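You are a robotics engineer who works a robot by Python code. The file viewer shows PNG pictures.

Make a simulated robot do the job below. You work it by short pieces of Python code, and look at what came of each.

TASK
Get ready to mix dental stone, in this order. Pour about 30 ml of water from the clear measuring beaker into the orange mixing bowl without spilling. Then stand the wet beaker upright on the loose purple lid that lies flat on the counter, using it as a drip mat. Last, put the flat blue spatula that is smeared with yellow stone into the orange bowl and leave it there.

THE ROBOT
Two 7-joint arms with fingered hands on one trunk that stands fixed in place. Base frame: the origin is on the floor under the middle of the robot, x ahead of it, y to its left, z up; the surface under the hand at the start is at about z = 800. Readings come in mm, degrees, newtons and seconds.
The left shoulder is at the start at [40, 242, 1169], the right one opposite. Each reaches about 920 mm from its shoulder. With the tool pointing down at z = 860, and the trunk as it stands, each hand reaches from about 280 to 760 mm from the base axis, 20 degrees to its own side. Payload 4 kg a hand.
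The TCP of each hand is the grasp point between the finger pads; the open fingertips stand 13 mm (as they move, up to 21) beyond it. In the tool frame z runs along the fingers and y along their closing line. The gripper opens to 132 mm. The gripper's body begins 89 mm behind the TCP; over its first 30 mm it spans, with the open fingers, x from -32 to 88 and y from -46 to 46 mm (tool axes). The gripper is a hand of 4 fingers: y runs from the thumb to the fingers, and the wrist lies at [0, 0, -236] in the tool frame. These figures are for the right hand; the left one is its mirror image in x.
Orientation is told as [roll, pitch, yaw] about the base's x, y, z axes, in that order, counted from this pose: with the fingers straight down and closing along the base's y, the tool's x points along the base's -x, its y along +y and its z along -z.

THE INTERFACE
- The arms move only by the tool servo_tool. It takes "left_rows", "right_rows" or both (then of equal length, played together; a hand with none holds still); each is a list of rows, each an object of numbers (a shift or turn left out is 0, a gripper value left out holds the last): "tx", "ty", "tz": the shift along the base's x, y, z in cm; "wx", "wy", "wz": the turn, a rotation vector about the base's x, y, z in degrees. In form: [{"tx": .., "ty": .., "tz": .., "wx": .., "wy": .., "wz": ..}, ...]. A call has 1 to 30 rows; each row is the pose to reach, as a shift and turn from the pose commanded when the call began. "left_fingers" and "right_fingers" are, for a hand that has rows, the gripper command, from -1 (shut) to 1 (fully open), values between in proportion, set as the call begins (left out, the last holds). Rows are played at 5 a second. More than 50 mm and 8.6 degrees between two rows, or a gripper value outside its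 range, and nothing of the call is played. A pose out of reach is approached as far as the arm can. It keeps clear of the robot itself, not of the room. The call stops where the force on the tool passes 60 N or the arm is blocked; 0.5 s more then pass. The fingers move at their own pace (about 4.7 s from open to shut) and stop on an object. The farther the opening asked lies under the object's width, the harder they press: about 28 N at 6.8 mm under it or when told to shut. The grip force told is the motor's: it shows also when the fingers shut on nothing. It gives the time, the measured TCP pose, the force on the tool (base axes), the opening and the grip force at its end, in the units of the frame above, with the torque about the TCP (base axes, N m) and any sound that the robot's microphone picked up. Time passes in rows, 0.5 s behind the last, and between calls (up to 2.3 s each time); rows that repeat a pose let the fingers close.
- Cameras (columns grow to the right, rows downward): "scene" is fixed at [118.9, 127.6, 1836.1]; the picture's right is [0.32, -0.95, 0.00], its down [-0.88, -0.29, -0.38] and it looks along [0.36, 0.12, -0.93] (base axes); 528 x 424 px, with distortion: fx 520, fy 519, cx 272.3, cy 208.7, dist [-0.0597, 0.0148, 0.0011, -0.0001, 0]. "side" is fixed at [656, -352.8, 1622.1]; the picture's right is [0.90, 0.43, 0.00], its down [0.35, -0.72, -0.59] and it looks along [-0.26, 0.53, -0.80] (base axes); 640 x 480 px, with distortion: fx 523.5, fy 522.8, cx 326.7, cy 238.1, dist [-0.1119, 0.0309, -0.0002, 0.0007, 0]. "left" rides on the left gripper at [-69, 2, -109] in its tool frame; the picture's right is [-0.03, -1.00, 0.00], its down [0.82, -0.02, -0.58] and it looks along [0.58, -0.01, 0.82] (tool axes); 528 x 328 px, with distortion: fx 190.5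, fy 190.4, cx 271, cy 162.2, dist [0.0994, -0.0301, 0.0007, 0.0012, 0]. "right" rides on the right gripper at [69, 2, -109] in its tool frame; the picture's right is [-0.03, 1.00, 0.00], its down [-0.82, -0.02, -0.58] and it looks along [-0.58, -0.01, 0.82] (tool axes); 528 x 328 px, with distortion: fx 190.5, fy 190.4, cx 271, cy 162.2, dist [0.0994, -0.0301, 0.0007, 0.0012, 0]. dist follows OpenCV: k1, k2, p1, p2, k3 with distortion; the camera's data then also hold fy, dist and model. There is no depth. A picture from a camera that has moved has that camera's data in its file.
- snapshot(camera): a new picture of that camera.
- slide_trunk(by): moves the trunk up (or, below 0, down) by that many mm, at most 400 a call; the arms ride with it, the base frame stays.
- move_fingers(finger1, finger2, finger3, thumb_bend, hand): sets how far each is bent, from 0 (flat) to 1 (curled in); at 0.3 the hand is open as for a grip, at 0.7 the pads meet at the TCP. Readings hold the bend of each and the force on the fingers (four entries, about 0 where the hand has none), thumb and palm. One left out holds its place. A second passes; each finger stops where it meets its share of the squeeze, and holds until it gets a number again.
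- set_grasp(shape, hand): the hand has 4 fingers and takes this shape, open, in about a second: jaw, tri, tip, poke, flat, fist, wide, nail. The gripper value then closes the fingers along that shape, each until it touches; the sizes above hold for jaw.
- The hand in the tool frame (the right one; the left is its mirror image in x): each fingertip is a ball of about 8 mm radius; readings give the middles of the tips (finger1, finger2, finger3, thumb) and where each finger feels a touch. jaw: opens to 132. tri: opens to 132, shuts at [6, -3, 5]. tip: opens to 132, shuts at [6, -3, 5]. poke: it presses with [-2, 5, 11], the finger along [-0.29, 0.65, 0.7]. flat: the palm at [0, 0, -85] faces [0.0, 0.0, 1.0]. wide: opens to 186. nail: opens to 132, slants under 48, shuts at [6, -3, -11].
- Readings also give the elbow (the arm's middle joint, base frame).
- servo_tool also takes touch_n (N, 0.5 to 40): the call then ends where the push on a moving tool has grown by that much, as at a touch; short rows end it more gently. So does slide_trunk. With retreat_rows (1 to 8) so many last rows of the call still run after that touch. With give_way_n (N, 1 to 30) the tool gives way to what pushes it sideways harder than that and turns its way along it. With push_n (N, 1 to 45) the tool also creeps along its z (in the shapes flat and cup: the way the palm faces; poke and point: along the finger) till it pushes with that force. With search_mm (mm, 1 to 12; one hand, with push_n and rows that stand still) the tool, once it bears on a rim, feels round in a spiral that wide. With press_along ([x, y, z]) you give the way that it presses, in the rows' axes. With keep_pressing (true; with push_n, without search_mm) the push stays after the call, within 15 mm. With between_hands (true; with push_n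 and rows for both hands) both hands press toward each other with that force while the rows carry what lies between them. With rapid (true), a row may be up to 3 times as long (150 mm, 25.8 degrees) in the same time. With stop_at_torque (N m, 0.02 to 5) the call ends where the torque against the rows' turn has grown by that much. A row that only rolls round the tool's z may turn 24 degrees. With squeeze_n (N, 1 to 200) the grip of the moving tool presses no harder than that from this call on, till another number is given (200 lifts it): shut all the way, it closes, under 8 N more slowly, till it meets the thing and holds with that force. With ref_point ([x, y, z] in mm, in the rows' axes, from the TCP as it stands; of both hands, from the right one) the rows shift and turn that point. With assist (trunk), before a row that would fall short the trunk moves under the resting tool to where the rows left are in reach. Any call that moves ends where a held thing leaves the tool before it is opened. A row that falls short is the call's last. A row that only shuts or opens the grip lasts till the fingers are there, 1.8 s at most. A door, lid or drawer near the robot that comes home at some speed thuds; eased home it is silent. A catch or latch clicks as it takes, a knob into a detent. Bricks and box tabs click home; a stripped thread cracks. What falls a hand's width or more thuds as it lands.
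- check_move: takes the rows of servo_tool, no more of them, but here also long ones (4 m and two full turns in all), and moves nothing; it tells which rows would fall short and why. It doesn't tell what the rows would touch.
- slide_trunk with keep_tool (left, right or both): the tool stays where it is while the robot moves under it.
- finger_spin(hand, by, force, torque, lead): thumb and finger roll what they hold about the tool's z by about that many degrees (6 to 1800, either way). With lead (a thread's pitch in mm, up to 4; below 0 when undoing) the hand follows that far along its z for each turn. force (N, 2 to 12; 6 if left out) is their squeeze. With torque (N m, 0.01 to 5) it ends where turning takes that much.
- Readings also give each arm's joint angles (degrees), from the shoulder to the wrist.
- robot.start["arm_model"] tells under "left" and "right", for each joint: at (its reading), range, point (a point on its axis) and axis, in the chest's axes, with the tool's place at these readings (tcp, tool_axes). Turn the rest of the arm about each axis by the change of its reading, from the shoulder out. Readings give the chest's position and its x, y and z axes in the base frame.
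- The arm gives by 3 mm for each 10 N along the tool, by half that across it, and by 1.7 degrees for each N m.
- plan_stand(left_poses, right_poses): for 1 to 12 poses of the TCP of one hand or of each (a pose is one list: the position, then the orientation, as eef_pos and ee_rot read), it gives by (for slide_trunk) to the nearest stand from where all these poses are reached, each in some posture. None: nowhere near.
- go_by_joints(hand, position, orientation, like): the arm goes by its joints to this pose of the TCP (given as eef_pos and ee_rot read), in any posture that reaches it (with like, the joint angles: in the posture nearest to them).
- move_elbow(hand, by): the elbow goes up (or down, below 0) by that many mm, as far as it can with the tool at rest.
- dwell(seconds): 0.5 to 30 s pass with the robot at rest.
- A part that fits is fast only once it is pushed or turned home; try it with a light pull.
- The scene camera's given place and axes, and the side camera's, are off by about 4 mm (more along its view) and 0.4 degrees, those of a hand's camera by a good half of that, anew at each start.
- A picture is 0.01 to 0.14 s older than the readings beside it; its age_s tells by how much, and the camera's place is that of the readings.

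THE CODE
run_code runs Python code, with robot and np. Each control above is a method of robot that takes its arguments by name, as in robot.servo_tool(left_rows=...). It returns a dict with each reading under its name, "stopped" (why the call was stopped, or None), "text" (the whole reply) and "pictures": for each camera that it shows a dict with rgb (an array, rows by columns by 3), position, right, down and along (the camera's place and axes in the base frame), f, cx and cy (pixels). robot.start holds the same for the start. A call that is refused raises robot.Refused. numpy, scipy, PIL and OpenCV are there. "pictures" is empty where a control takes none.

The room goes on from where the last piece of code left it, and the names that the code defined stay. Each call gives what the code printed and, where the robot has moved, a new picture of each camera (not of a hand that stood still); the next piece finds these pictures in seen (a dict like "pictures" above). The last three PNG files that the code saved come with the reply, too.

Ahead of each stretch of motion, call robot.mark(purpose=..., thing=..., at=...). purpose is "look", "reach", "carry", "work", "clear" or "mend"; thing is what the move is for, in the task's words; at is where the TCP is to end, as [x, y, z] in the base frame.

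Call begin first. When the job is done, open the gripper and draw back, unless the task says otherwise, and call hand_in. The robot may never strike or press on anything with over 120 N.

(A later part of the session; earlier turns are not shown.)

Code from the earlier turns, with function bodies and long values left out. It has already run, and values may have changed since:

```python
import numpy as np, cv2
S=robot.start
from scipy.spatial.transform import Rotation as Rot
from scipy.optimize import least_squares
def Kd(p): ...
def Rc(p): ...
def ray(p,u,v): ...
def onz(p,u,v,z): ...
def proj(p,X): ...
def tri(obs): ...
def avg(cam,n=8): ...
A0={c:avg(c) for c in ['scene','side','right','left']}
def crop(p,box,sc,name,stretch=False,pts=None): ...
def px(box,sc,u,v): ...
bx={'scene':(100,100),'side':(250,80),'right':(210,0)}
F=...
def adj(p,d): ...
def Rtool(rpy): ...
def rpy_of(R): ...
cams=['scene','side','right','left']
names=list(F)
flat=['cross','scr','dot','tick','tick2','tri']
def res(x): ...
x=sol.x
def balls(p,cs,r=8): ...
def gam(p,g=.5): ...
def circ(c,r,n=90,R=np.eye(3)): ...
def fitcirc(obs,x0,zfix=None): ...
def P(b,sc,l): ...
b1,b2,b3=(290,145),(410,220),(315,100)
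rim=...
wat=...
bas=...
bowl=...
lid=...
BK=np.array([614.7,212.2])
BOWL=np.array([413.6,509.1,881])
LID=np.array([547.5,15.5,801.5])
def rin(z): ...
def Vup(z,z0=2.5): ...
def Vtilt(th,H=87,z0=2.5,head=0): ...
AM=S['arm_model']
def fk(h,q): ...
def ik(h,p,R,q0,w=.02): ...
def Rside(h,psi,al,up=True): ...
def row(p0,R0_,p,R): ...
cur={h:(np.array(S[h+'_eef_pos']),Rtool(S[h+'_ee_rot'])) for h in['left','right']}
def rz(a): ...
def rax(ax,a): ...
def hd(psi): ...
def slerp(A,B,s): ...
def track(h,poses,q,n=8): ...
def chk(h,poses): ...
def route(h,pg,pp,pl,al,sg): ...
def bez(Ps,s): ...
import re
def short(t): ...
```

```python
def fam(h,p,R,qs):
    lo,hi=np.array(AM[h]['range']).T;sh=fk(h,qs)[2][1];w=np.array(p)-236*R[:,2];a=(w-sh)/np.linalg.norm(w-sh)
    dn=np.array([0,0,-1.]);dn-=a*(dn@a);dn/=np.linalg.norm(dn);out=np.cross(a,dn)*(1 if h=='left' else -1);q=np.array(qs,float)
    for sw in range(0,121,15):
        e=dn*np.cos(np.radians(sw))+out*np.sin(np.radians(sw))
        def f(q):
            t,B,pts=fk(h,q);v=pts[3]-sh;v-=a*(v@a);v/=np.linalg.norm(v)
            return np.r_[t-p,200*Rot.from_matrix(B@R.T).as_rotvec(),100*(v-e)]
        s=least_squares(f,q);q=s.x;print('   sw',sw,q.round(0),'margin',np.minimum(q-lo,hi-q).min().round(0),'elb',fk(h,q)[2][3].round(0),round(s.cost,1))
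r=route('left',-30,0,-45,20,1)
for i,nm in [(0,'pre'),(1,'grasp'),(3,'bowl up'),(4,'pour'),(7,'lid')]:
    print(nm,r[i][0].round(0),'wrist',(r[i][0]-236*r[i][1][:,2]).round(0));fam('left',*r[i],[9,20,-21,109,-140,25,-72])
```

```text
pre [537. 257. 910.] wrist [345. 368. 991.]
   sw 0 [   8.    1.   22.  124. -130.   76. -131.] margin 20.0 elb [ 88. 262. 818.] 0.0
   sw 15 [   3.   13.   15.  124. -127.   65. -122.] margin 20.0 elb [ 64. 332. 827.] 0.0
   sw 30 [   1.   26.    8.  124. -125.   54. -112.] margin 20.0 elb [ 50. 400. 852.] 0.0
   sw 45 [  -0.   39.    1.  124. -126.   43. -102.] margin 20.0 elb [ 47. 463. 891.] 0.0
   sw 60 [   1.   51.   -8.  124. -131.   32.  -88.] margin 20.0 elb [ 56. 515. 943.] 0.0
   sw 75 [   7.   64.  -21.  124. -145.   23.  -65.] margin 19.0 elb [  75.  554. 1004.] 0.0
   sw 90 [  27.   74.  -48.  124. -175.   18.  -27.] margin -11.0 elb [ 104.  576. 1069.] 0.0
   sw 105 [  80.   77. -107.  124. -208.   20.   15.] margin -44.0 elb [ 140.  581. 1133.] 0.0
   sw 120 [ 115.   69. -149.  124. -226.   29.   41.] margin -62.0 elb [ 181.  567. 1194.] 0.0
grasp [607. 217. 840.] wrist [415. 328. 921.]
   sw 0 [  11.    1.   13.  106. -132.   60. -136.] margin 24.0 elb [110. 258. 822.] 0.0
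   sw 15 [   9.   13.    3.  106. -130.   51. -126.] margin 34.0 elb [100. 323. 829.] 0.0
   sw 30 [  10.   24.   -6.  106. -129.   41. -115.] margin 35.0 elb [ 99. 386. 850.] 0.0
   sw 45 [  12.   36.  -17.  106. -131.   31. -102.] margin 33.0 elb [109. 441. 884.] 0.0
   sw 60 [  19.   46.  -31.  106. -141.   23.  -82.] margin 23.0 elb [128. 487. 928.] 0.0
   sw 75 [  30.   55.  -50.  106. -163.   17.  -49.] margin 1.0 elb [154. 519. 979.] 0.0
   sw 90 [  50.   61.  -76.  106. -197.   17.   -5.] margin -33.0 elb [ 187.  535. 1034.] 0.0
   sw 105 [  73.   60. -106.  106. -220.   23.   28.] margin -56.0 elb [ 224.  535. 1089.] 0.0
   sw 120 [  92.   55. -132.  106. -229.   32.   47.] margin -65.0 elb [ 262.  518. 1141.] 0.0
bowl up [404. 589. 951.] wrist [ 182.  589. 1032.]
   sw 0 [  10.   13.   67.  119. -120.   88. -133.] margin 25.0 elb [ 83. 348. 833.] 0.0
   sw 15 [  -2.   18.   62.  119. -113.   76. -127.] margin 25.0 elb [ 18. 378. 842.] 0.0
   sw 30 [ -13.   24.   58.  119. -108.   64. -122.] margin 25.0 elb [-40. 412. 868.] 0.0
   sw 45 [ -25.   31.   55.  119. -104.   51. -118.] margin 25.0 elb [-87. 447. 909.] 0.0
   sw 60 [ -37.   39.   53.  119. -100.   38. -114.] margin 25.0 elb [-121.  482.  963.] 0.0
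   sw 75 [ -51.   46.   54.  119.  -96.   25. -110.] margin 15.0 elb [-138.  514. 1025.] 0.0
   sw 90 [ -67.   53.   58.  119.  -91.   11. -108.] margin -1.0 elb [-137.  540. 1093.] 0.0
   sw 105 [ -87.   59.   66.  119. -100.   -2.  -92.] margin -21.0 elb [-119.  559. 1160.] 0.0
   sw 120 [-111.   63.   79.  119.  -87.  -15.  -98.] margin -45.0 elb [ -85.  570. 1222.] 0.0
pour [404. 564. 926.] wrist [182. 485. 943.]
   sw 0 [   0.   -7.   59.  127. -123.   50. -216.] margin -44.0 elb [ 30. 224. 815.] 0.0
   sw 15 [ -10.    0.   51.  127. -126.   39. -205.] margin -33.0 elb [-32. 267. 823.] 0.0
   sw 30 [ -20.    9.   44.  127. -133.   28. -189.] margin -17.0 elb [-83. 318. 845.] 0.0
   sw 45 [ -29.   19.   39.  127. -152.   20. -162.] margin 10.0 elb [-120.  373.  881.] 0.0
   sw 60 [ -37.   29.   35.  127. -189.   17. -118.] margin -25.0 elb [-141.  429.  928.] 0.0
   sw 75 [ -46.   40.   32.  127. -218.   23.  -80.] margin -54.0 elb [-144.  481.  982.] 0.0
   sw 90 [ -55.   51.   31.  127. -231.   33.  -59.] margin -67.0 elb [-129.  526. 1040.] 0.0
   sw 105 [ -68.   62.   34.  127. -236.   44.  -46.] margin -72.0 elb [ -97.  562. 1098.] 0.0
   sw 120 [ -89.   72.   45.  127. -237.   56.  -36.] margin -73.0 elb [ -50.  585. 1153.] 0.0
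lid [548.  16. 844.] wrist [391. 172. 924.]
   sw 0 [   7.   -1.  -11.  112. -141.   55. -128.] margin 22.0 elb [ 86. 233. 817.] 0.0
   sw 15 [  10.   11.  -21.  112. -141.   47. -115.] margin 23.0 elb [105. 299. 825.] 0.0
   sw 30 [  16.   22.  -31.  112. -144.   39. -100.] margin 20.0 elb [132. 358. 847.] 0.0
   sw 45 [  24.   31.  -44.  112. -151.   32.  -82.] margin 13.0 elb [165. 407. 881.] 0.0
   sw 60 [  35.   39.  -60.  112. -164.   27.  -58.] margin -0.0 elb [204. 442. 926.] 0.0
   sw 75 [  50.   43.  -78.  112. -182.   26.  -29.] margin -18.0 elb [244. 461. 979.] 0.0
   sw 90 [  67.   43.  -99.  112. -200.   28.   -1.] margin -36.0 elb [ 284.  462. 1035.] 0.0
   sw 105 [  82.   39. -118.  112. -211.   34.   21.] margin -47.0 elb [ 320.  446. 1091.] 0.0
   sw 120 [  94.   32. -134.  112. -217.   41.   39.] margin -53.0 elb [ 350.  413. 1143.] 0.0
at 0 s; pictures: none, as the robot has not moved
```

```python
r=route('left',-30,-25,-50,20,-1)
for i,nm in [(3,'bowl up'),(4,'pour')]:
    print(nm,r[i][0].round(0),'wrist',(r[i][0]-236*r[i][1][:,2]).round(0));fam('left',*r[i],[9,20,-21,109,-140,25,-72])
for al in (15,20):
  for pg in (-25,-30,-35):
    for pp in (-15,-25,-35):
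        r=route('left',pg,pp,-50,al,-1);p0,Ra=cur['left']
        app=[(bez([p0,[560,330,1100],r[0][0]],s),slerp(Ra,r[0][1],s)) for s in np.linspace(0,1,13)[1:-1]]
        print(al,pg,pp,short(chk('left',app+r)))
```

```text
bowl up [371. 441. 951.] wrist [ 170.  535. 1032.]
   sw 0 [   7.    6.   66.  129. -104.  105. -137.] margin 10.0 elb [ 68. 305. 821.] 0.0
   sw 15 [  -5.   12.   60.  129.  -98.   91. -134.] margin 15.0 elb [  0. 339. 830.] 0.0
   sw 30 [ -16.   18.   56.  129.  -92.   77. -133.] margin 15.0 elb [-60. 378. 857.] 0.0
   sw 45 [ -28.   26.   53.  129.  -87.   63. -133.] margin 15.0 elb [-108.  420.  900.] 0.0
   sw 60 [ -40.   34.   51.  129.  -80.   49. -135.] margin 15.0 elb [-141.  460.  956.] 0.0
   sw 75 [ -53.   42.   52.  129.  -71.   36. -140.] margin 13.0 elb [-156.  498. 1020.] 0.0
   sw 90 [ -68.   50.   56.  129.  -54.   23. -153.] margin -2.0 elb [-153.  529. 1090.] 0.0
   sw 105 [ -87.   57.   64.  129.  -15.   15. -188.] margin -21.0 elb [-132.  552. 1160.] 0.0
   sw 120 [-111.   61.   77.  129.   38.   18. -238.] margin -66.0 elb [ -94.  566. 1225.] 0.0
pour [381. 463. 926.] wrist [214. 629. 943.]
   sw 0 [ 10.  13.  65. 101. -85. 110. -76.] margin 5.0 elb [ 87. 347. 833.] 0.0
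   sw 15 [  0.  18.  58. 101. -76.  98. -78.] margin 17.0 elb [ 31. 376. 841.] 0.0
   sw 30 [-10.  24.  51. 101. -68.  87. -82.] margin 28.0 elb [-17. 410. 862.] 0.0
   sw 45 [-19.  32.  46. 101. -58.  76. -87.] margin 39.0 elb [-56. 447. 896.] 0.0
   sw 60 [-29.  40.  41. 101. -46.  67. -95.] margin 37.0 elb [-81. 485. 940.] 0.0
   sw 75 [ -38.   49.   38.  101.  -32.   59. -106.] margin 28.0 elb [-92. 520. 992.] 0.0
   sw 90 [ -50.   57.   37.  101.  -16.   54. -119.] margin 16.0 elb [ -87.  550. 1047.] 0.0
   sw 105 [ -64.   66.   40.  101.    2.   53. -133.] margin 2.0 elb [ -68.  574. 1102.] 0.0
   sw 120 [ -88.   74.   52.  101.   19.   55. -148.] margin -22.0 elb [ -34.  589. 1154.] 0.0
15 -25 -15 : row 11 (row 11: joint 5 at its end; short by 18.0 mm and 4.0 degrees
15 -25 -25 : row 11 (row 11: joint 5 at its end; short by 18.0 mm and 4.0 degrees
15 -25 -35 : row 11 (row 11: joint 5 at its end; short by 18.0 mm and 4.0 degrees
15 -30 -15 : row 11 (row 11: joint 5 at its end; short by 18.0 mm and 4.0 degrees
15 -30 -25 : row 11 (row 11: joint 5 at its end; short by 18.0 mm and 4.0 degrees
15 -30 -35 : row 11 (row 11: joint 5 at its end; short by 18.0 mm and 4.0 degrees
15 -35 -15 every row is in reach
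15 -35 -25 : row 15, 16, 17, 18 (row 15: joint 1, 5 at its end; short by 105.0 mm and 3.0 degrees
15 -35 -35 : row 15, 16, 17, 18 (row 15: joint 1, 5 at its end; short by 143.0 mm and 0.0 degrees
20 -25 -15 : row 11 (row 11: joint 5 at its end; short by 7.0 mm and 1.0 degrees
20 -25 -25 : row 11 (row 11: joint 5 at its end; short by 7.0 mm and 1.0 degrees
20 -25 -35 : row 11 (row 11: joint 5 at its end; short by 7.0 mm and 1.0 degrees
20 -30 -15 every row is in reach
20 -30 -25 every row is in reach
20 -30 -35 : row 15 (row 15: joint 1 at its end; short by 166.0 mm and 2.0 degrees
20 -35 -15 every row is in reach
20 -35 -25 every row is in reach
20 -35 -35 : row 15, 16, 17, 18 (row 15: joint 1, 5 at its end; short by 176.0 mm and 0.0 degrees
at 0 s; pictures: scene, side
```

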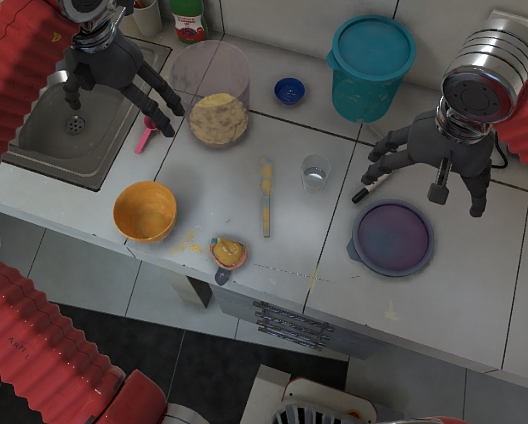

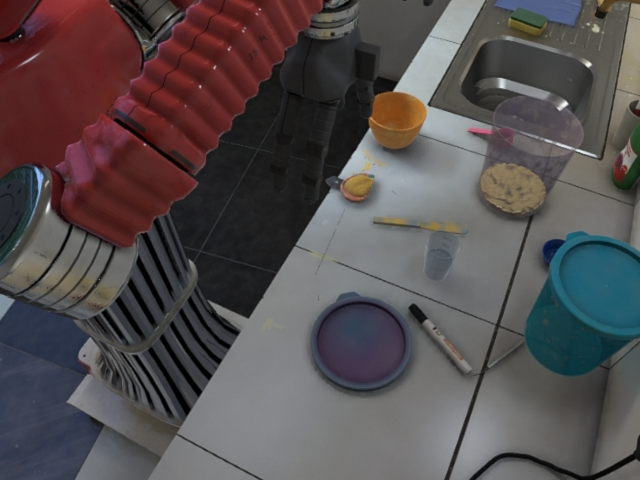

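```python
last=dict(S)
def upd(r):
    global last
    last={**last,**r}
    for h in('left','right'):
        if h+'_eef_pos' in r: cur[h]=(np.array(r[h+'_eef_pos']),Rtool(r[h+'_ee_rot']))
    return r
def show(r,h='left'):
    print('\n'.join(l for l in r['text'].split('\n') if not l.startswith('right_' if h=='left' else 'left_')))
def ease(n,a=.3):
    t=np.linspace(0,1,2001);v=np.minimum(1,np.minimum(t,1-t)/a);v=np.sin(v*np.pi/2)**1.5;s=np.cumsum(v);s=(s-s[0])/(s[-1]-s[0])
    return np.interp(np.arange(1,n+1)/n,t,s)
def steps(h,poses):
    q=[cur[h]]+list(poses)
    return round(max(np.linalg.norm(np.array(a[0])-b[0]) for a,b in zip(q[:-1],q[1:])),1),round(max(np.degrees(Rot.from_matrix(a[1]@b[1].T).magnitude()) for a,b in zip(q[:-1],q[1:])),1)
def go(h,poses,**k):
    r=upd(robot.servo_tool(**{h+'_rows':[row(*cur[h],*q) for q in poses]},**k));show(r,h);return r
def gv(w): return 2*w/132-1
AL=20;Rg=Rside('left',-30,AL);G=np.array([*BK,837])-10*Rg[:,2]
PRE=G-75*hd(-30)+[0,0,45]
p0,Ra=cur['left'];rest=route('left',-30,-18,-50,AL,-1)[1:]
for nm,ctl,pw in [('a',[[490,380,1100],PRE-30*hd(-30)+[0,0,60]],1),('b',[[490,380,1100],PRE-30*hd(-30)+[0,0,60]],1.4),('c',[[460,400,1080],PRE-50*hd(-30)+[0,0,50]],1.2)]:
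    app=[(bez([p0,*ctl,PRE],s),slerp(Ra,Rg,s**pw)) for s in ease(18)]
    print(nm,steps('left',app),short(chk('left',app+rest)))
```

```text
a (np.float64(36.1), np.float64(5.7)) every row is in reach
b (np.float64(36.1), np.float64(7.2)) every row is in reach
c (np.float64(36.0), np.float64(6.5)) every row is in reach
at 0 s; pictures: scene, side
```

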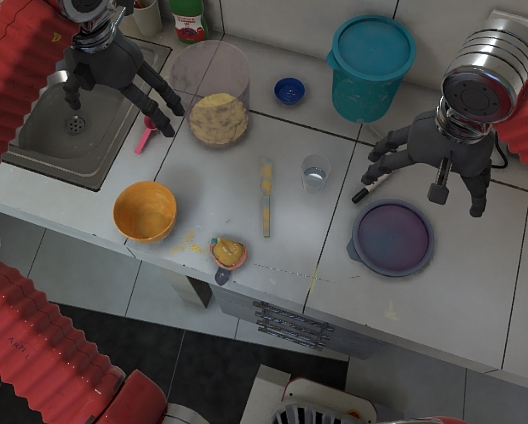

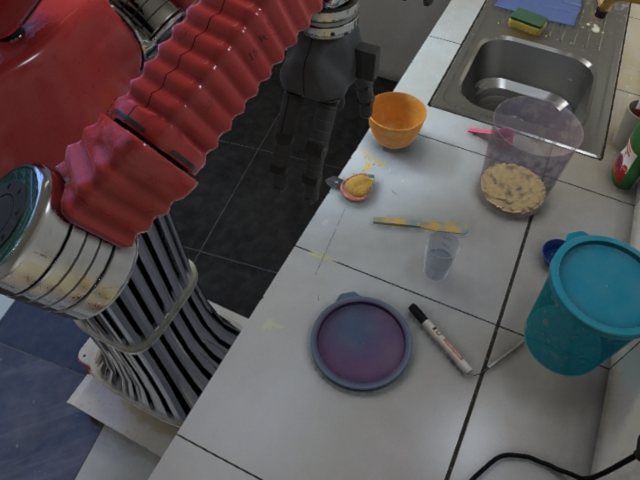

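```python
app=[(bez([p0,[490,380,1100],PRE-30*hd(-30)+[0,0,60],PRE],s),slerp(Ra,Rg,s**1.2)) for s in ease(18)]
print(short(chk('left',app+rest)))
robot.mark(purpose='reach',thing='clear measuring beaker',at=[float(v) for v in G])
r=go('left',app,left_fingers=gv(90))
print(PRE,rpy_of(Rg))
A1={c:avg(c) for c in ['left']}
crop(A1['left'],(0,0,528,328),3,'a.png')
```

```text
every row is in reach
t: 5.5
left_eef_pos: [541.2, 253.2, 887.9]
left_ee_rot: [0.1, -70.1, -29.9]
left_ft_force: [-0.5, -0.4, -0.5]
left_wrist_torque: [-0.02, 0.0, 0.01]
left_width: 89.5
left_gripper_force: 0.1
left_shape: jaw
left_bend: [0.43, 0.43, 0.43, 0.43]
left_finger forces: [0.0, 0.1, 0.0, 0.0, 0.0, 0.0]
left_fingertips: [[-17.5, 53.4, 4.9], [18.2, 53.2, 4.9], [17.7, -52.6, 4.3], [-17.8, -52.8, 5.4]]
left_joint angles: [14.5, 67.4, -34.5, 121.7, -163.2, 18.1, -45.2]
left_elbow: [92.1, 560.8, 1025.5]
left joints allow a turn about the tool's z of: [120.0, -310.0]
trunk travel left (down, up): [-396.0, 359.0]
chest position: [20.7, -0.3, 1169.5]
chest axes: [[0.997, -0.0002, -0.0777], [0.0002, 1.0, -0.0001], [0.0777, 0.0, 0.997]]
[541.6101179  254.3984631  885.42020143] [  0. -70. -30.]
at 6 s; pictures: scene, left, side, a.png
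```

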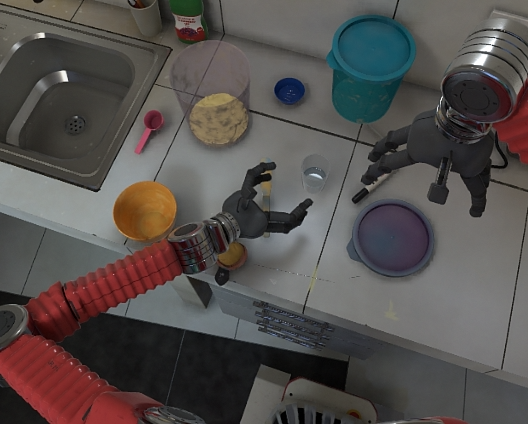

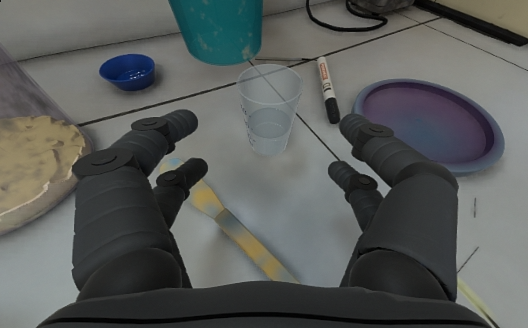

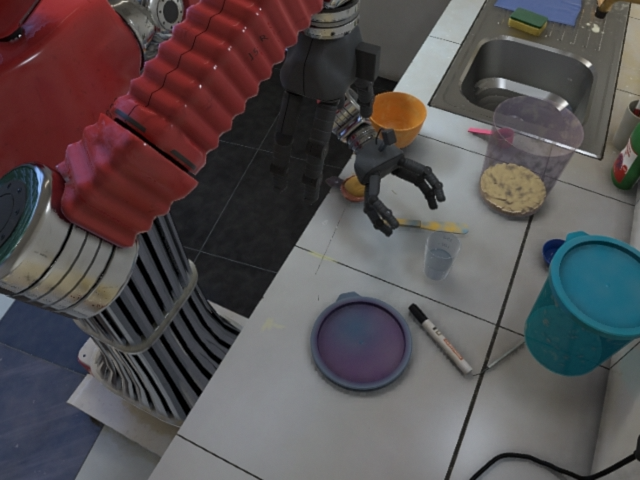

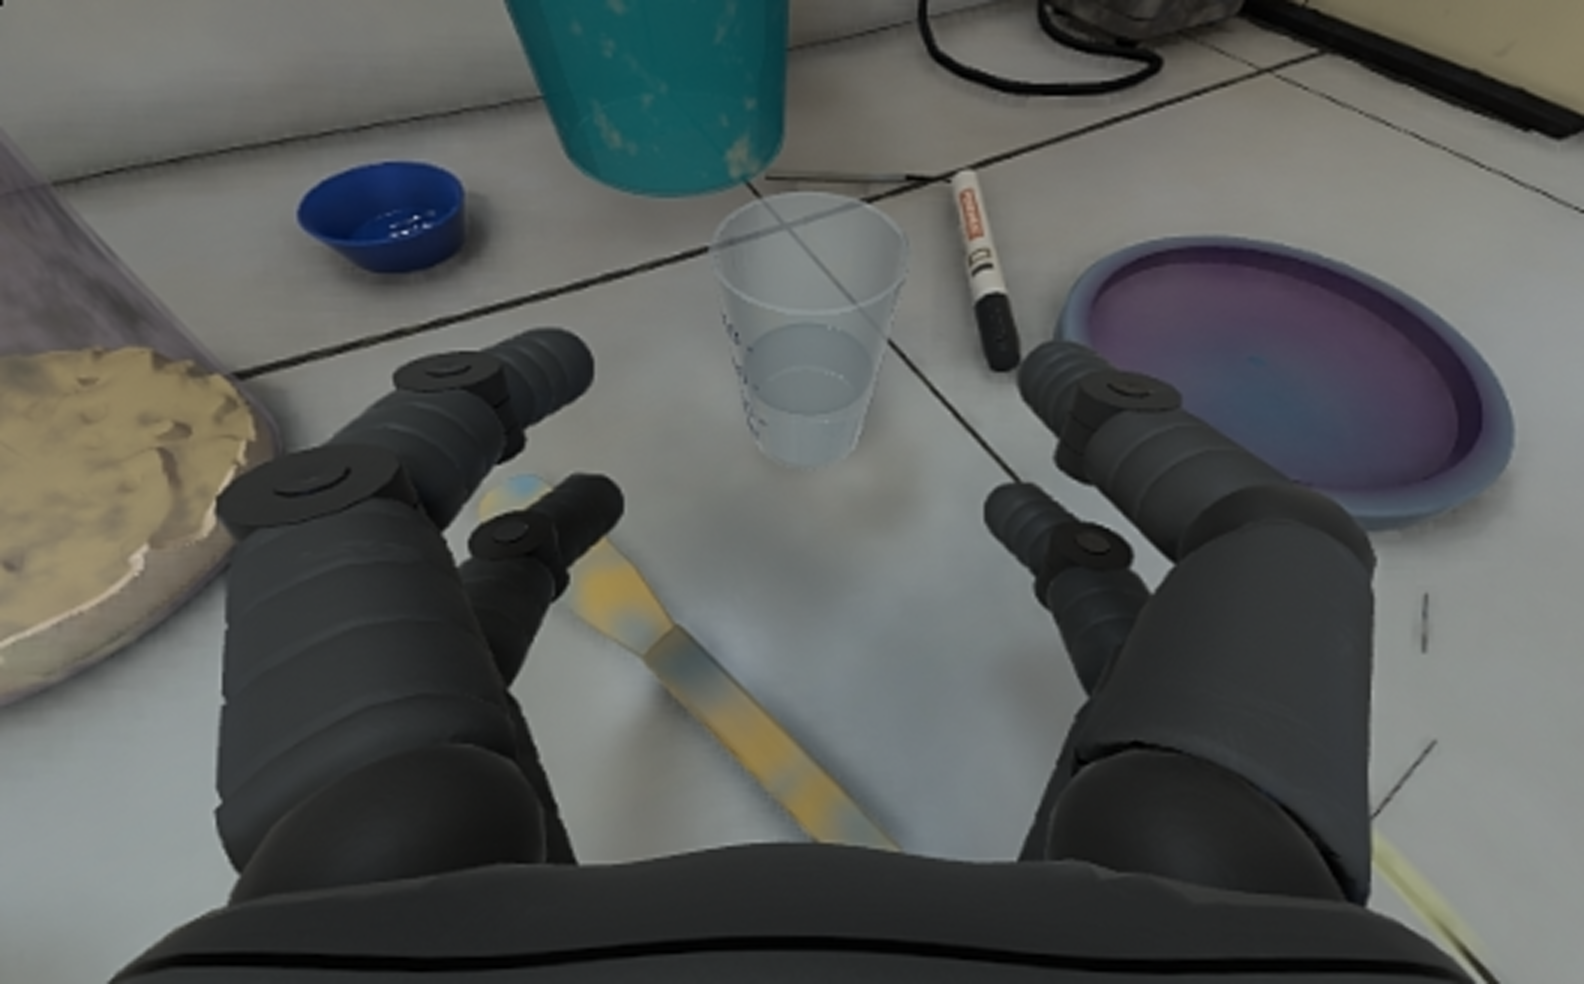

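```python
T1=cur['left'];T0=(np.array(S['left_eef_pos']),Rtool(S['left_ee_rot']))
def dleft(d,R): M=R@T0[1].T; return np.r_[M@d[:3],M@d[3:]]
L1=adj(A1['left'],dleft(x[18:24],T1[1]))
X=x[25:].reshape(-1,3)
pts=np.vstack([circ(q[0][:3],q[0][3]) for q in (rim,wat,bas)]+[X])
crop(L1,(225,55,315,165),12,'a.png',True,pts)
crop(L1,(225,55,315,165),12,'b.png',True)
tips=T1[0]+np.array([[-18,53,5],[18,53,5],[18,-53,5],[-18,-53,5]])@T1[1].T
crop(gam(L1,.7),(130,60,528,300),4,'c.png',True,np.vstack([X,balls(L1,tips),circ(lid[0][:3],lid[0][3])]))
```

```text
at 6 s; pictures: a.png, b.png, c.png
```

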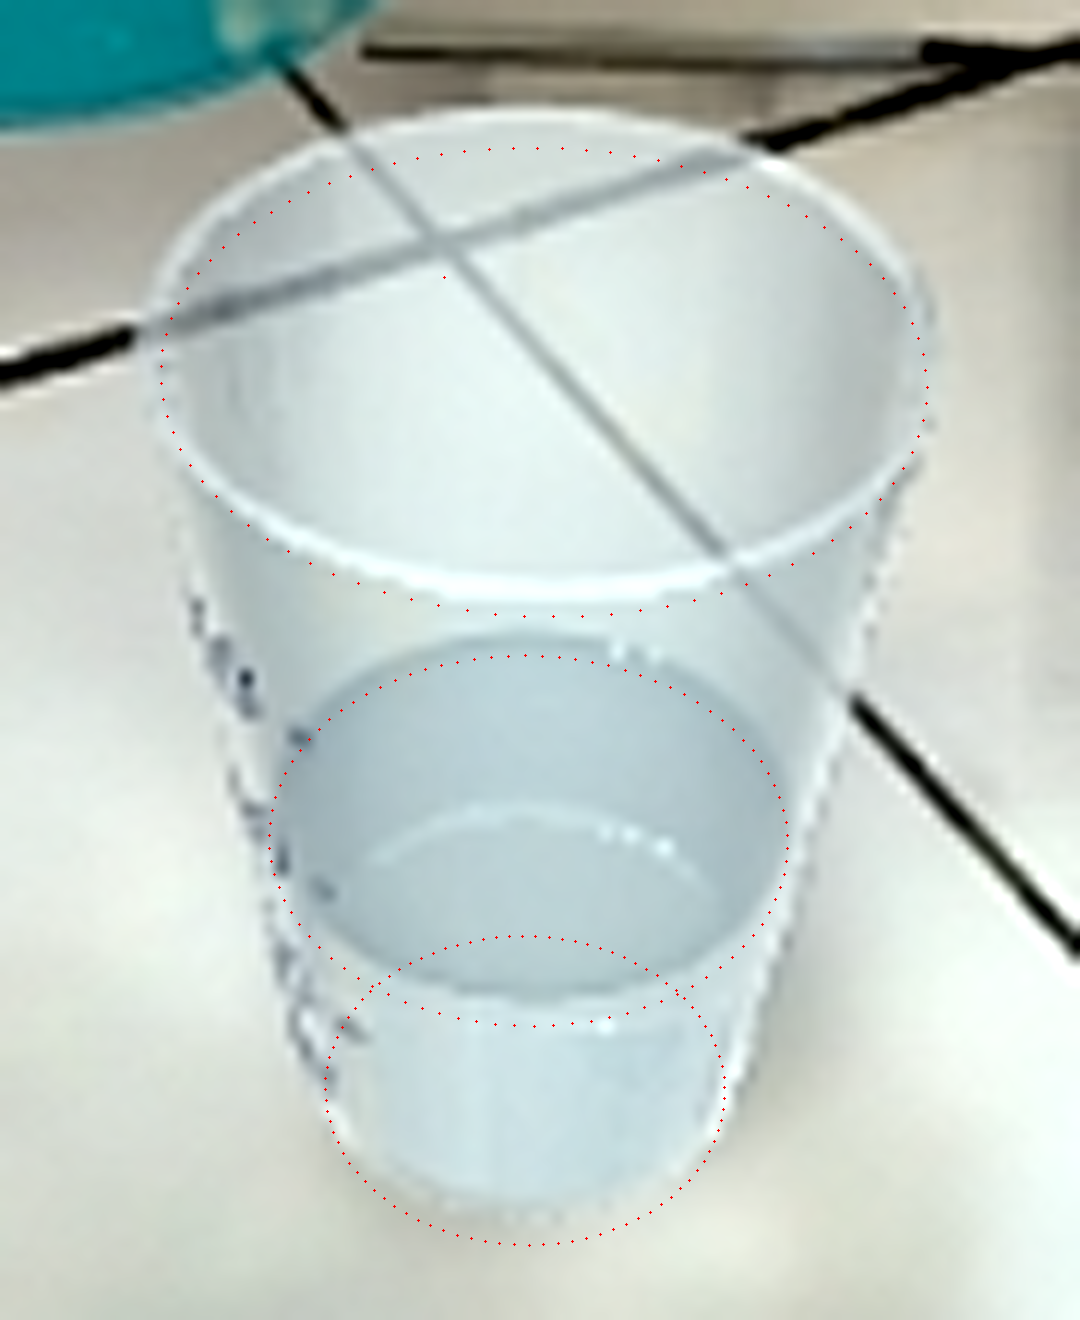

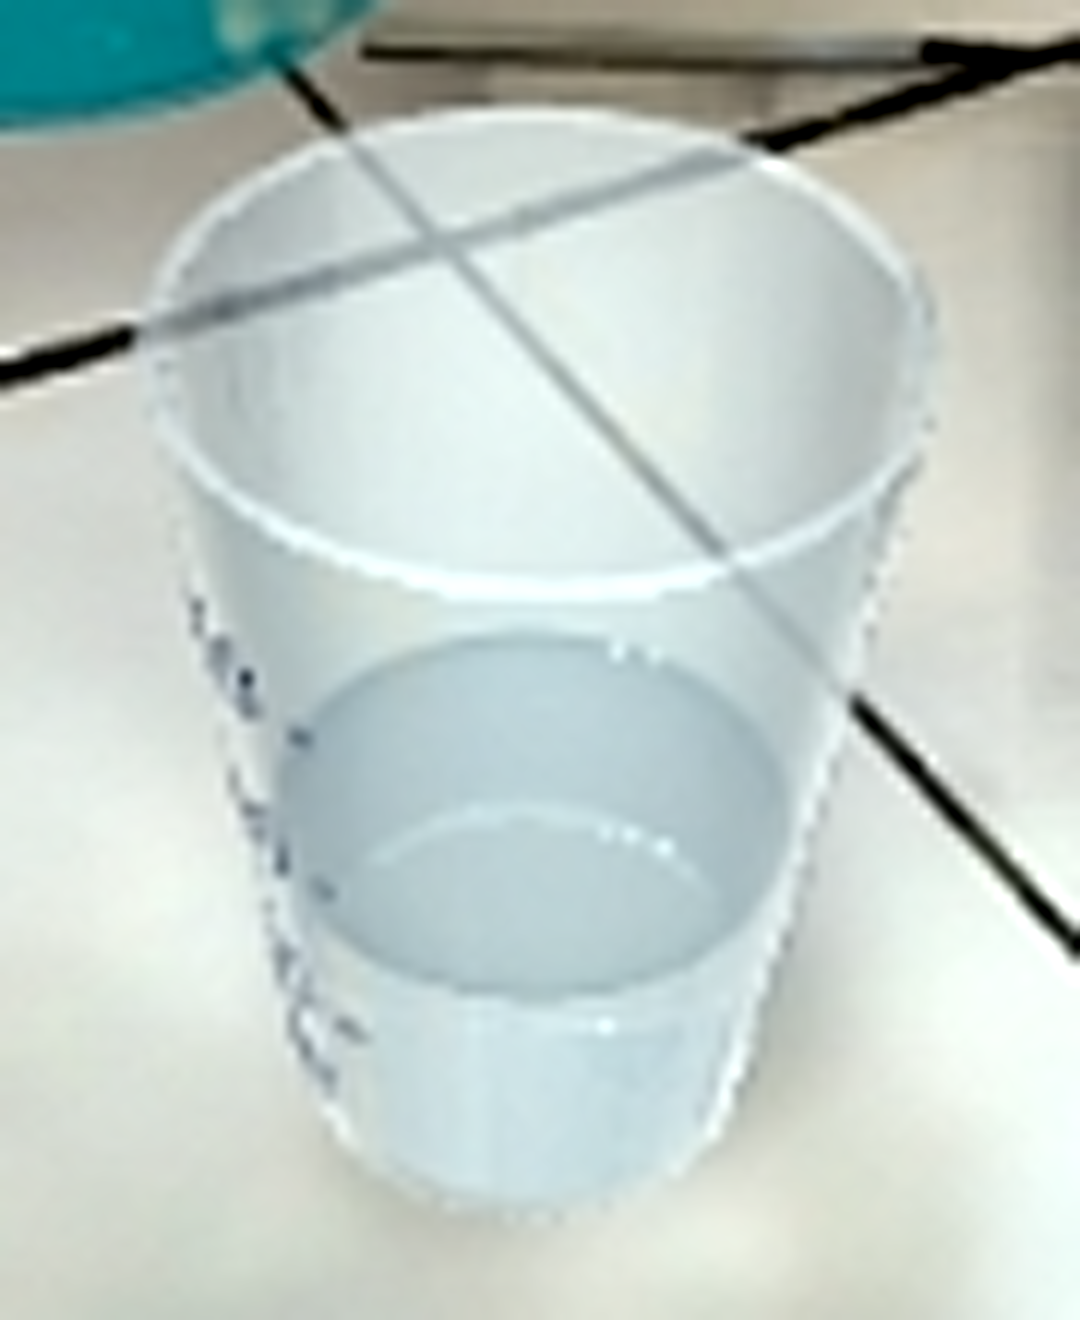

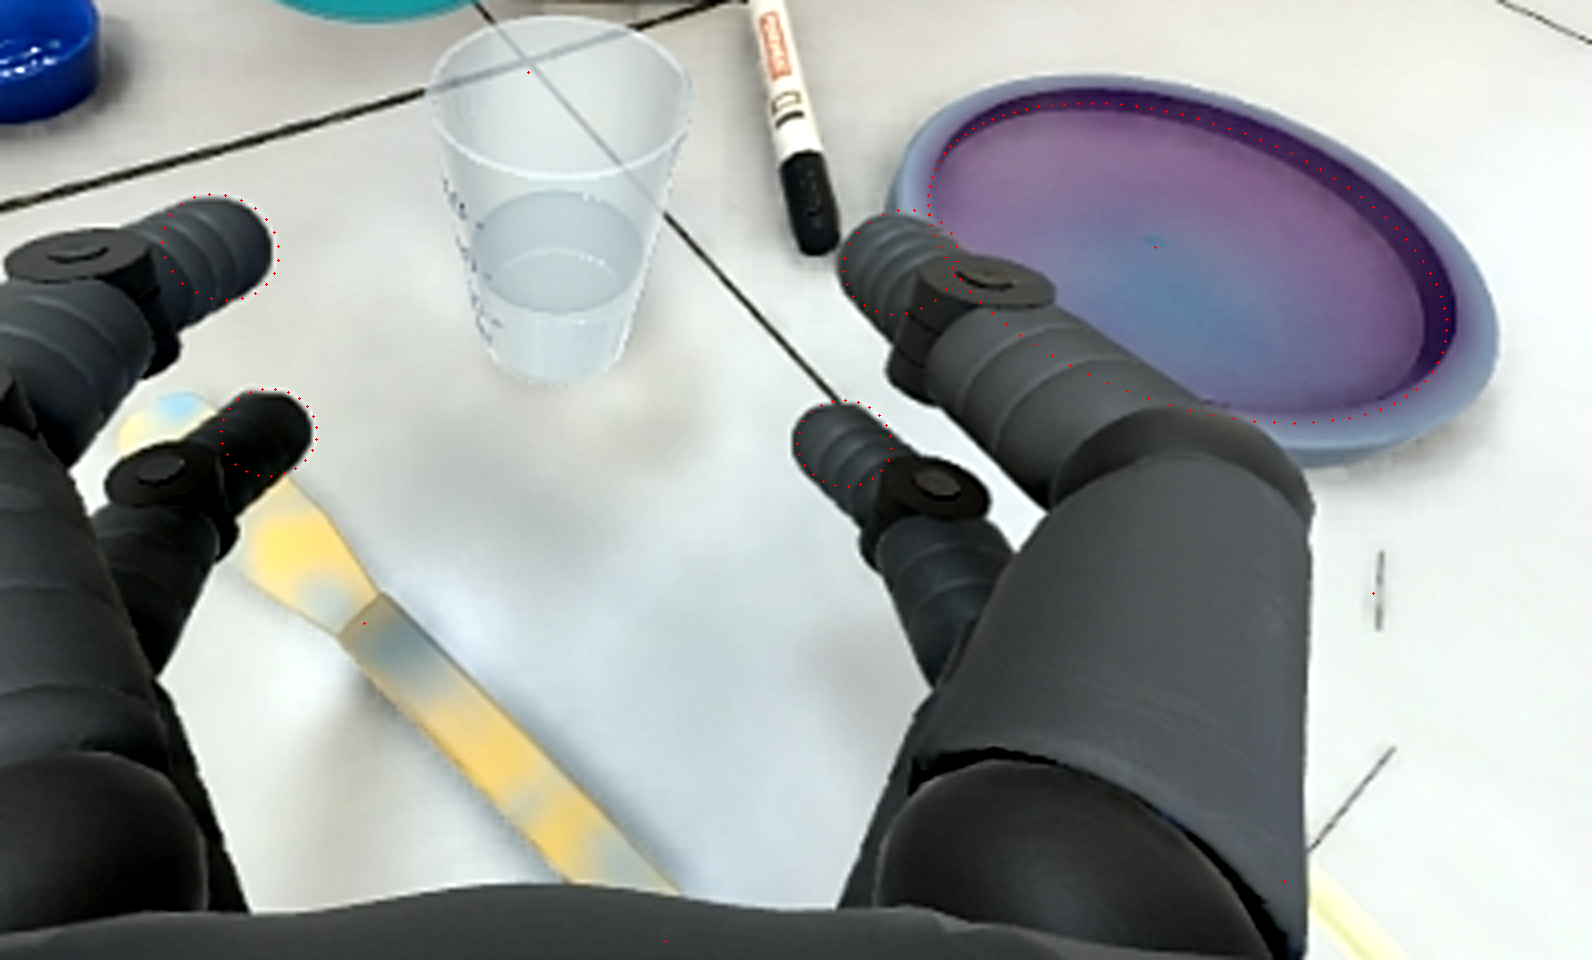

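```python
b4=(225,55);b5=(130,60)
OB=[(k,c,px(bx[c],5,*F[k][c])) for k in names for c in F[k]]
OB+=[('cross','L1',px(b4,12,441,245)),('liddot','L1',px(b5,4,1153,239)),('tick2','L1',px(b5,4,1380,589)),('spneck','L1',px(b5,4,361,614))]
CIR={'rim':[('scene',P(b1,16,[(400,143),(500,163),(590,220),(640,300),(638,400),(590,490),(300,170),(215,245),(185,340),(200,440)])),
 ('side',P(b2,16,[(280,320),(265,410),(375,550),(450,588),(520,605),(630,603),(745,540),(795,460),(795,345),(740,260),(340,225)])),
 ('right',P(b3,16,[(400,635),(300,620),(240,550),(540,590),(615,510),(635,420),(420,297),(330,335),(260,400)])),
 ('L1',P(b4,12,[(540,112),(400,130),(250,195),(165,290),(150,360),(195,470),(300,540),(420,580),(550,590),(700,572),(820,520),(905,435),(928,350),(895,255),(800,175),(680,128)]))],
'wat':[('scene',P(b1,16,[(390,345),(300,370),(225,440),(500,378),(570,480),(400,680),(300,660),(490,655)])),
 ('side',P(b2,16,[(325,490),(440,455),(560,485),(660,580),(500,820),(400,800),(300,755),(590,805)])),
 ('right',P(b3,16,[(310,478),(245,455),(400,450),(505,320),(370,195),(280,225),(205,320)])),
 ('L1',P(b4,12,[(530,630),(420,650),(340,695),(275,800),(340,935),(430,985),(540,1002),(650,985),(750,915),(792,810),(750,715),(680,665)]))],
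'bas':[('scene',P(b1,16,[(370,783),(290,760),(450,765),(235,700),(505,720)])),
 ('side',P(b2,16,[(420,970),(320,945),(250,880),(520,950),(580,890)])),
 ('right',P(b3,16,[(310,122),(240,155),(185,220),(370,145)])),
 ('L1',P(b4,12,[(530,1218),(430,1200),(350,1145),(630,1200),(710,1145)]))],
'bowl':[('scene',P(bx['scene'],5,[(240,404),(130,443),(67,560),(100,650),(220,702),(320,655),(382,540),(345,450)])),
 ('side',P(bx['side'],5,[(730,60),(830,88),(884,160),(840,225),(740,252),(650,235),(650,72)])),
 ('left',P(bx['left'],5,[(400,251),(300,300),(266,400),(320,525),(430,573),(530,520),(563,420),(510,305)]))]}
def cres(p,pts,c):
    out=[]
    for uv in pts:
        Q=onz(p,*uv,c[2]);u=(Q[:2]-c[:2])/np.linalg.norm(Q[:2]-c[:2]);E=np.r_[c[:2]+c[3]*u,c[2]]
        a,b=proj(p,[E,E+[-u[1]*.1,u[0]*.1,0]]);t=(b-a)/np.linalg.norm(b-a);e=np.array(uv)-a;out.append(t[0]*e[1]-t[1]*e[0])
    return np.array(out)
nF=len(names)
def camsof(y):
    C={c:adj(A0[c],y[6*i:6*i+6]) for i,c in enumerate(cams)};C['L1']=adj(A1['left'],dleft(y[18:24],T1[1])+y[-6:]);return C
def res2(y):
    r=[];C=camsof(y)
    for i in range(4):
        d=y[6*i:6*i+6];s=1 if i<2 else .55;r+=list(d[:3]/(4*s))+list(d[3:]/(.4*s))
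    r+=list(y[-6:-3]/.7)+list(y[-3:]/.1)+[(y[24]-800)/5]
    X=dict(zip(names,y[25:25+3*nF].reshape(-1,3)))
    for k,c,uv in OB: r+=list((proj(C[c],X[k])[0]-uv)/.4)
    r+=[(X[k][2]-y[24])/.3 for k in flat]
    cs=y[25+3*nF:-6].reshape(-1,4)
    for cc,k in zip(cs,CIR):
        for c,pts in CIR[k]: r+=list(cres(C[c],pts,cc)/.45)
    r+=list((cs[0,:2]-cs[1,:2])/.1)+list((cs[0,:2]-cs[2,:2])/.1)+[(cs[2,2]-y[24])/.3]
    return np.array(r)
y0=np.r_[x,rim[0],wat[0],bas[0],bowl[0],np.zeros(6)]
s2=least_squares(res2,y0,loss='soft_l1',max_nfev=15);y=s2.x
print(y[:24].reshape(4,6).round(2),y[24],s2.cost,y[-6:].round(2))
print(dict(zip(names,y[25:25+3*nF].reshape(-1,3).round(1).tolist())));print(y[25+3*nF:-6].reshape(-1,4).round(2))
C=camsof(y);cs=y[25+3*nF:-6].reshape(-1,4)
for uv in [(300,738),(322,890),(348,1028)]:
    o,r_=ray(C['L1'],*px(b4,12,*uv)); s=np.linspace(50,400,7001);Q=o+s[:,None]*r_
    e=np.linalg.norm(Q[:,:2]-cs[0,:2],axis=1)-rin(Q[:,2]-y[24])-1.2; i=np.where(e<0)[0][0]; print(Q[i].round(1),Vup(Q[i,2]-y[24]))
```

```text
[[ 0.44  2.01  1.6   0.71 -0.47  0.22]
 [ 2.64 -0.07 -0.6  -0.19 -0.07 -0.23]
 [-0.73  0.63  3.01  0.02 -0.04  0.04]
 [-1.15 -2.27 -0.03 -0.03  0.24  0.02]] 797.1805712711479 44.62292585089774 [-0.22  0.05 -0.27  0.07  0.08 -0.01]
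{'cross': [751.4, 149.4, 797.2], 'scr': [410.5, 149.3, 797.2], 'dot': [477.2, 399.8, 797.2], 'tick': [472.9, 360.5, 797.2], 'tick2': [438.5, 69.1, 797.1], 'tri': [377.2, 225.9, 797.2], 'liddot': [547.1, 16.1, 802.7], 'spend': [462.9, 270.3, 802.2], 'spneck': [551.3, 300.3, 804.6], 'teal': [417.7, 369.2, 812.1], 'pink': [561.1, 616.2, 800.3]}
[[613.3  211.88 883.15  29.9 ]
 [613.31 211.86 834.29  24.83]
 [613.3  211.88 797.23  22.2 ]
 [413.14 508.28 883.42  63.47]]
[604.1 238.8 861.3] 118.09886954067491
[605.4 237.5 842.4] 76.44864835869384
[605.9 235.9 822.7] 38.27140074644176
at 6 s; pictures: none, as the robot has not moved
```

```python
ZC=797.2;BK=cs[0,:2].copy();BOWL=cs[3,:3].copy();LID=np.array([547,16,802.7]);DL=y[18:24].copy()
def handcam(n=8): return adj(avg('left',n),dleft(DL,cur['left'][1]))
def fixcam(c,n=8): return adj(avg(c,n),y[6*cams.index(c):6*cams.index(c)+6])
G=np.array([*BK,839.])-4.5*Rg[:,2]
p0,Ra=cur['left']
ps=[(bez([p0,G-30*hd(-30)+[0,0,8],G],s),slerp(Ra,Rg,s)) for s in ease(8,.45)]
print(steps('left',ps),short(chk('left',ps+route('left',-30,-18,-50,AL,-1)[2:])))
robot.mark(purpose='reach',thing='clear measuring beaker',at=[float(v) for v in G])
r=go('left',ps,left_fingers=gv(74));print(G)
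err=cur['left'][0]-G
if np.linalg.norm(err[:2])<2.2 and abs(err[2])<4 and not r['stopped']:
    r=upd(robot.servo_tool(left_rows=[{'tx':0}]*3,left_fingers=-1,squeeze_n=10));show(r)
```

```text
(np.float64(20.3), np.float64(0.0)) every row is in reach
t: 7.5
left_eef_pos: [607.9, 214.5, 840.0]
left_ee_rot: [-0.1, -70.0, -30.2]
left_ft_force: [-0.3, 0.5, 0.3]
left_wrist_torque: [0.02, 0.0, 0.01]
left_width: 73.8
left_gripper_force: 0.0
left_shape: jaw
left_bend: [0.47, 0.47, 0.47, 0.48]
left_finger forces: [0.0, 0.0, 0.0, 0.1, 0.1, 0.0]
left_fingertips: [[-18.0, 44.8, 5.1], [18.4, 44.7, 5.4], [17.6, -44.9, 4.7], [-17.3, -45.0, 5.2]]
left_joint angles: [22.5, 49.7, -37.0, 106.4, -145.9, 20.3, -73.1]
left_elbow: [140.3, 498.4, 946.4]
left joints allow a turn about the tool's z of: [120.0, -230.0]
trunk travel left (down, up): [-396.0, 359.0]
chest position: [20.9, -0.3, 1168.7]
chest axes: [[0.9969, -0.0001, -0.0783], [0.0001, 1.0, -0.0001], [0.0783, 0.0001, 0.9969]]
[609.63579582 213.99146831 840.53909064]
t: 9.7
left_eef_pos: [607.9, 214.8, 840.1]
left_ee_rot: [-0.1, -70.0, -30.2]
left_ft_force: [-0.4, -0.1, 0.2]
left_mean force: [-0.08, -0.04, 0.01]
left_wrist_torque: [0.01, 0.0, -0.01]
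left_width: 48.1
left_gripper_force: 10.0
left_shape: jaw
left_bend: [0.55, 0.57, 0.57, 0.55]
left_finger forces: [8.5, 9.3, 8.4, 0.1, 9.4, 0.0]
left_fingertips: [[-18.4, 32.5, 5.3], [17.2, 30.5, 5.8], [17.1, -29.4, 5.2], [-18.4, -32.3, 5.3]]
left_touch: [[-18.3, 28.5, 3.3], [17.5, 25.4, 5.2], [16.9, -25.0, 6.0], [-19.4, -27.0, 3.5]]
left_joint angles: [22.5, 49.7, -37.0, 106.4, -145.9, 20.3, -73.1]
left_elbow: [140.3, 498.4, 946.4]
left joints allow a turn about the tool's z of: [120.0, -230.0]
trunk travel left (down, up): [-396.0, 359.0]
chest position: [21.0, -0.3, 1168.7]
chest axes: [[0.9969, -0.0001, -0.0784], [0.0001, 1.0, -0.0001], [0.0784, 0.0001, 0.9969]]
at 10 s; pictures: scene, left, side
```

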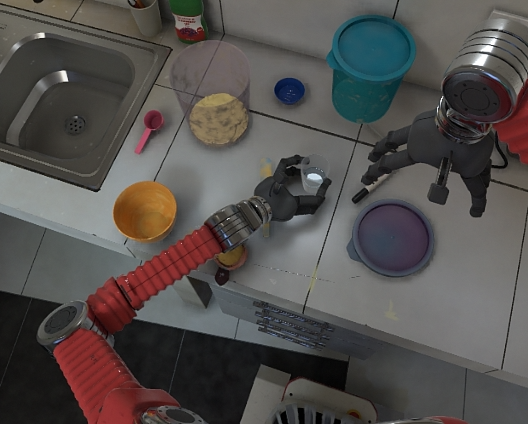

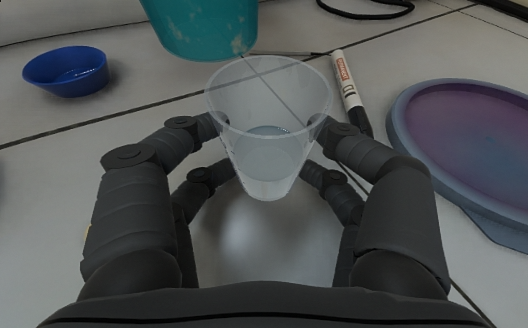

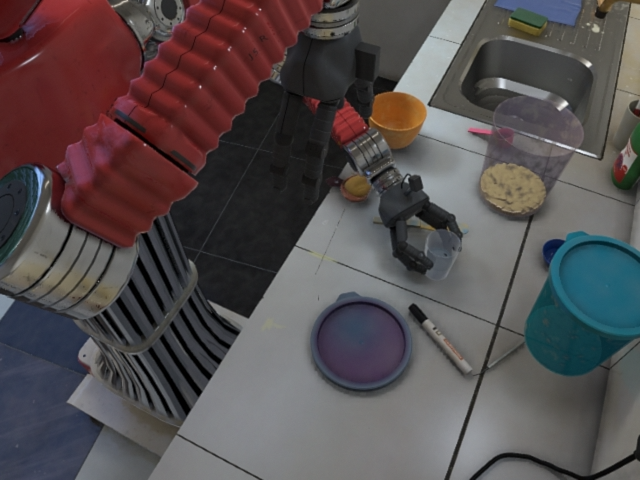

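```python
T2=cur['left'];L2=handcam()
pts=np.vstack([circ(c[:3],c[3]) for c in cs[:3]])
b6=(195,45)
crop(L2,(195,45,345,210),8,'a.png',True,pts)
crop(L2,(195,45,345,210),8,'b.png',True)
```

```text
at 10 s; pictures: a.png, b.png
```

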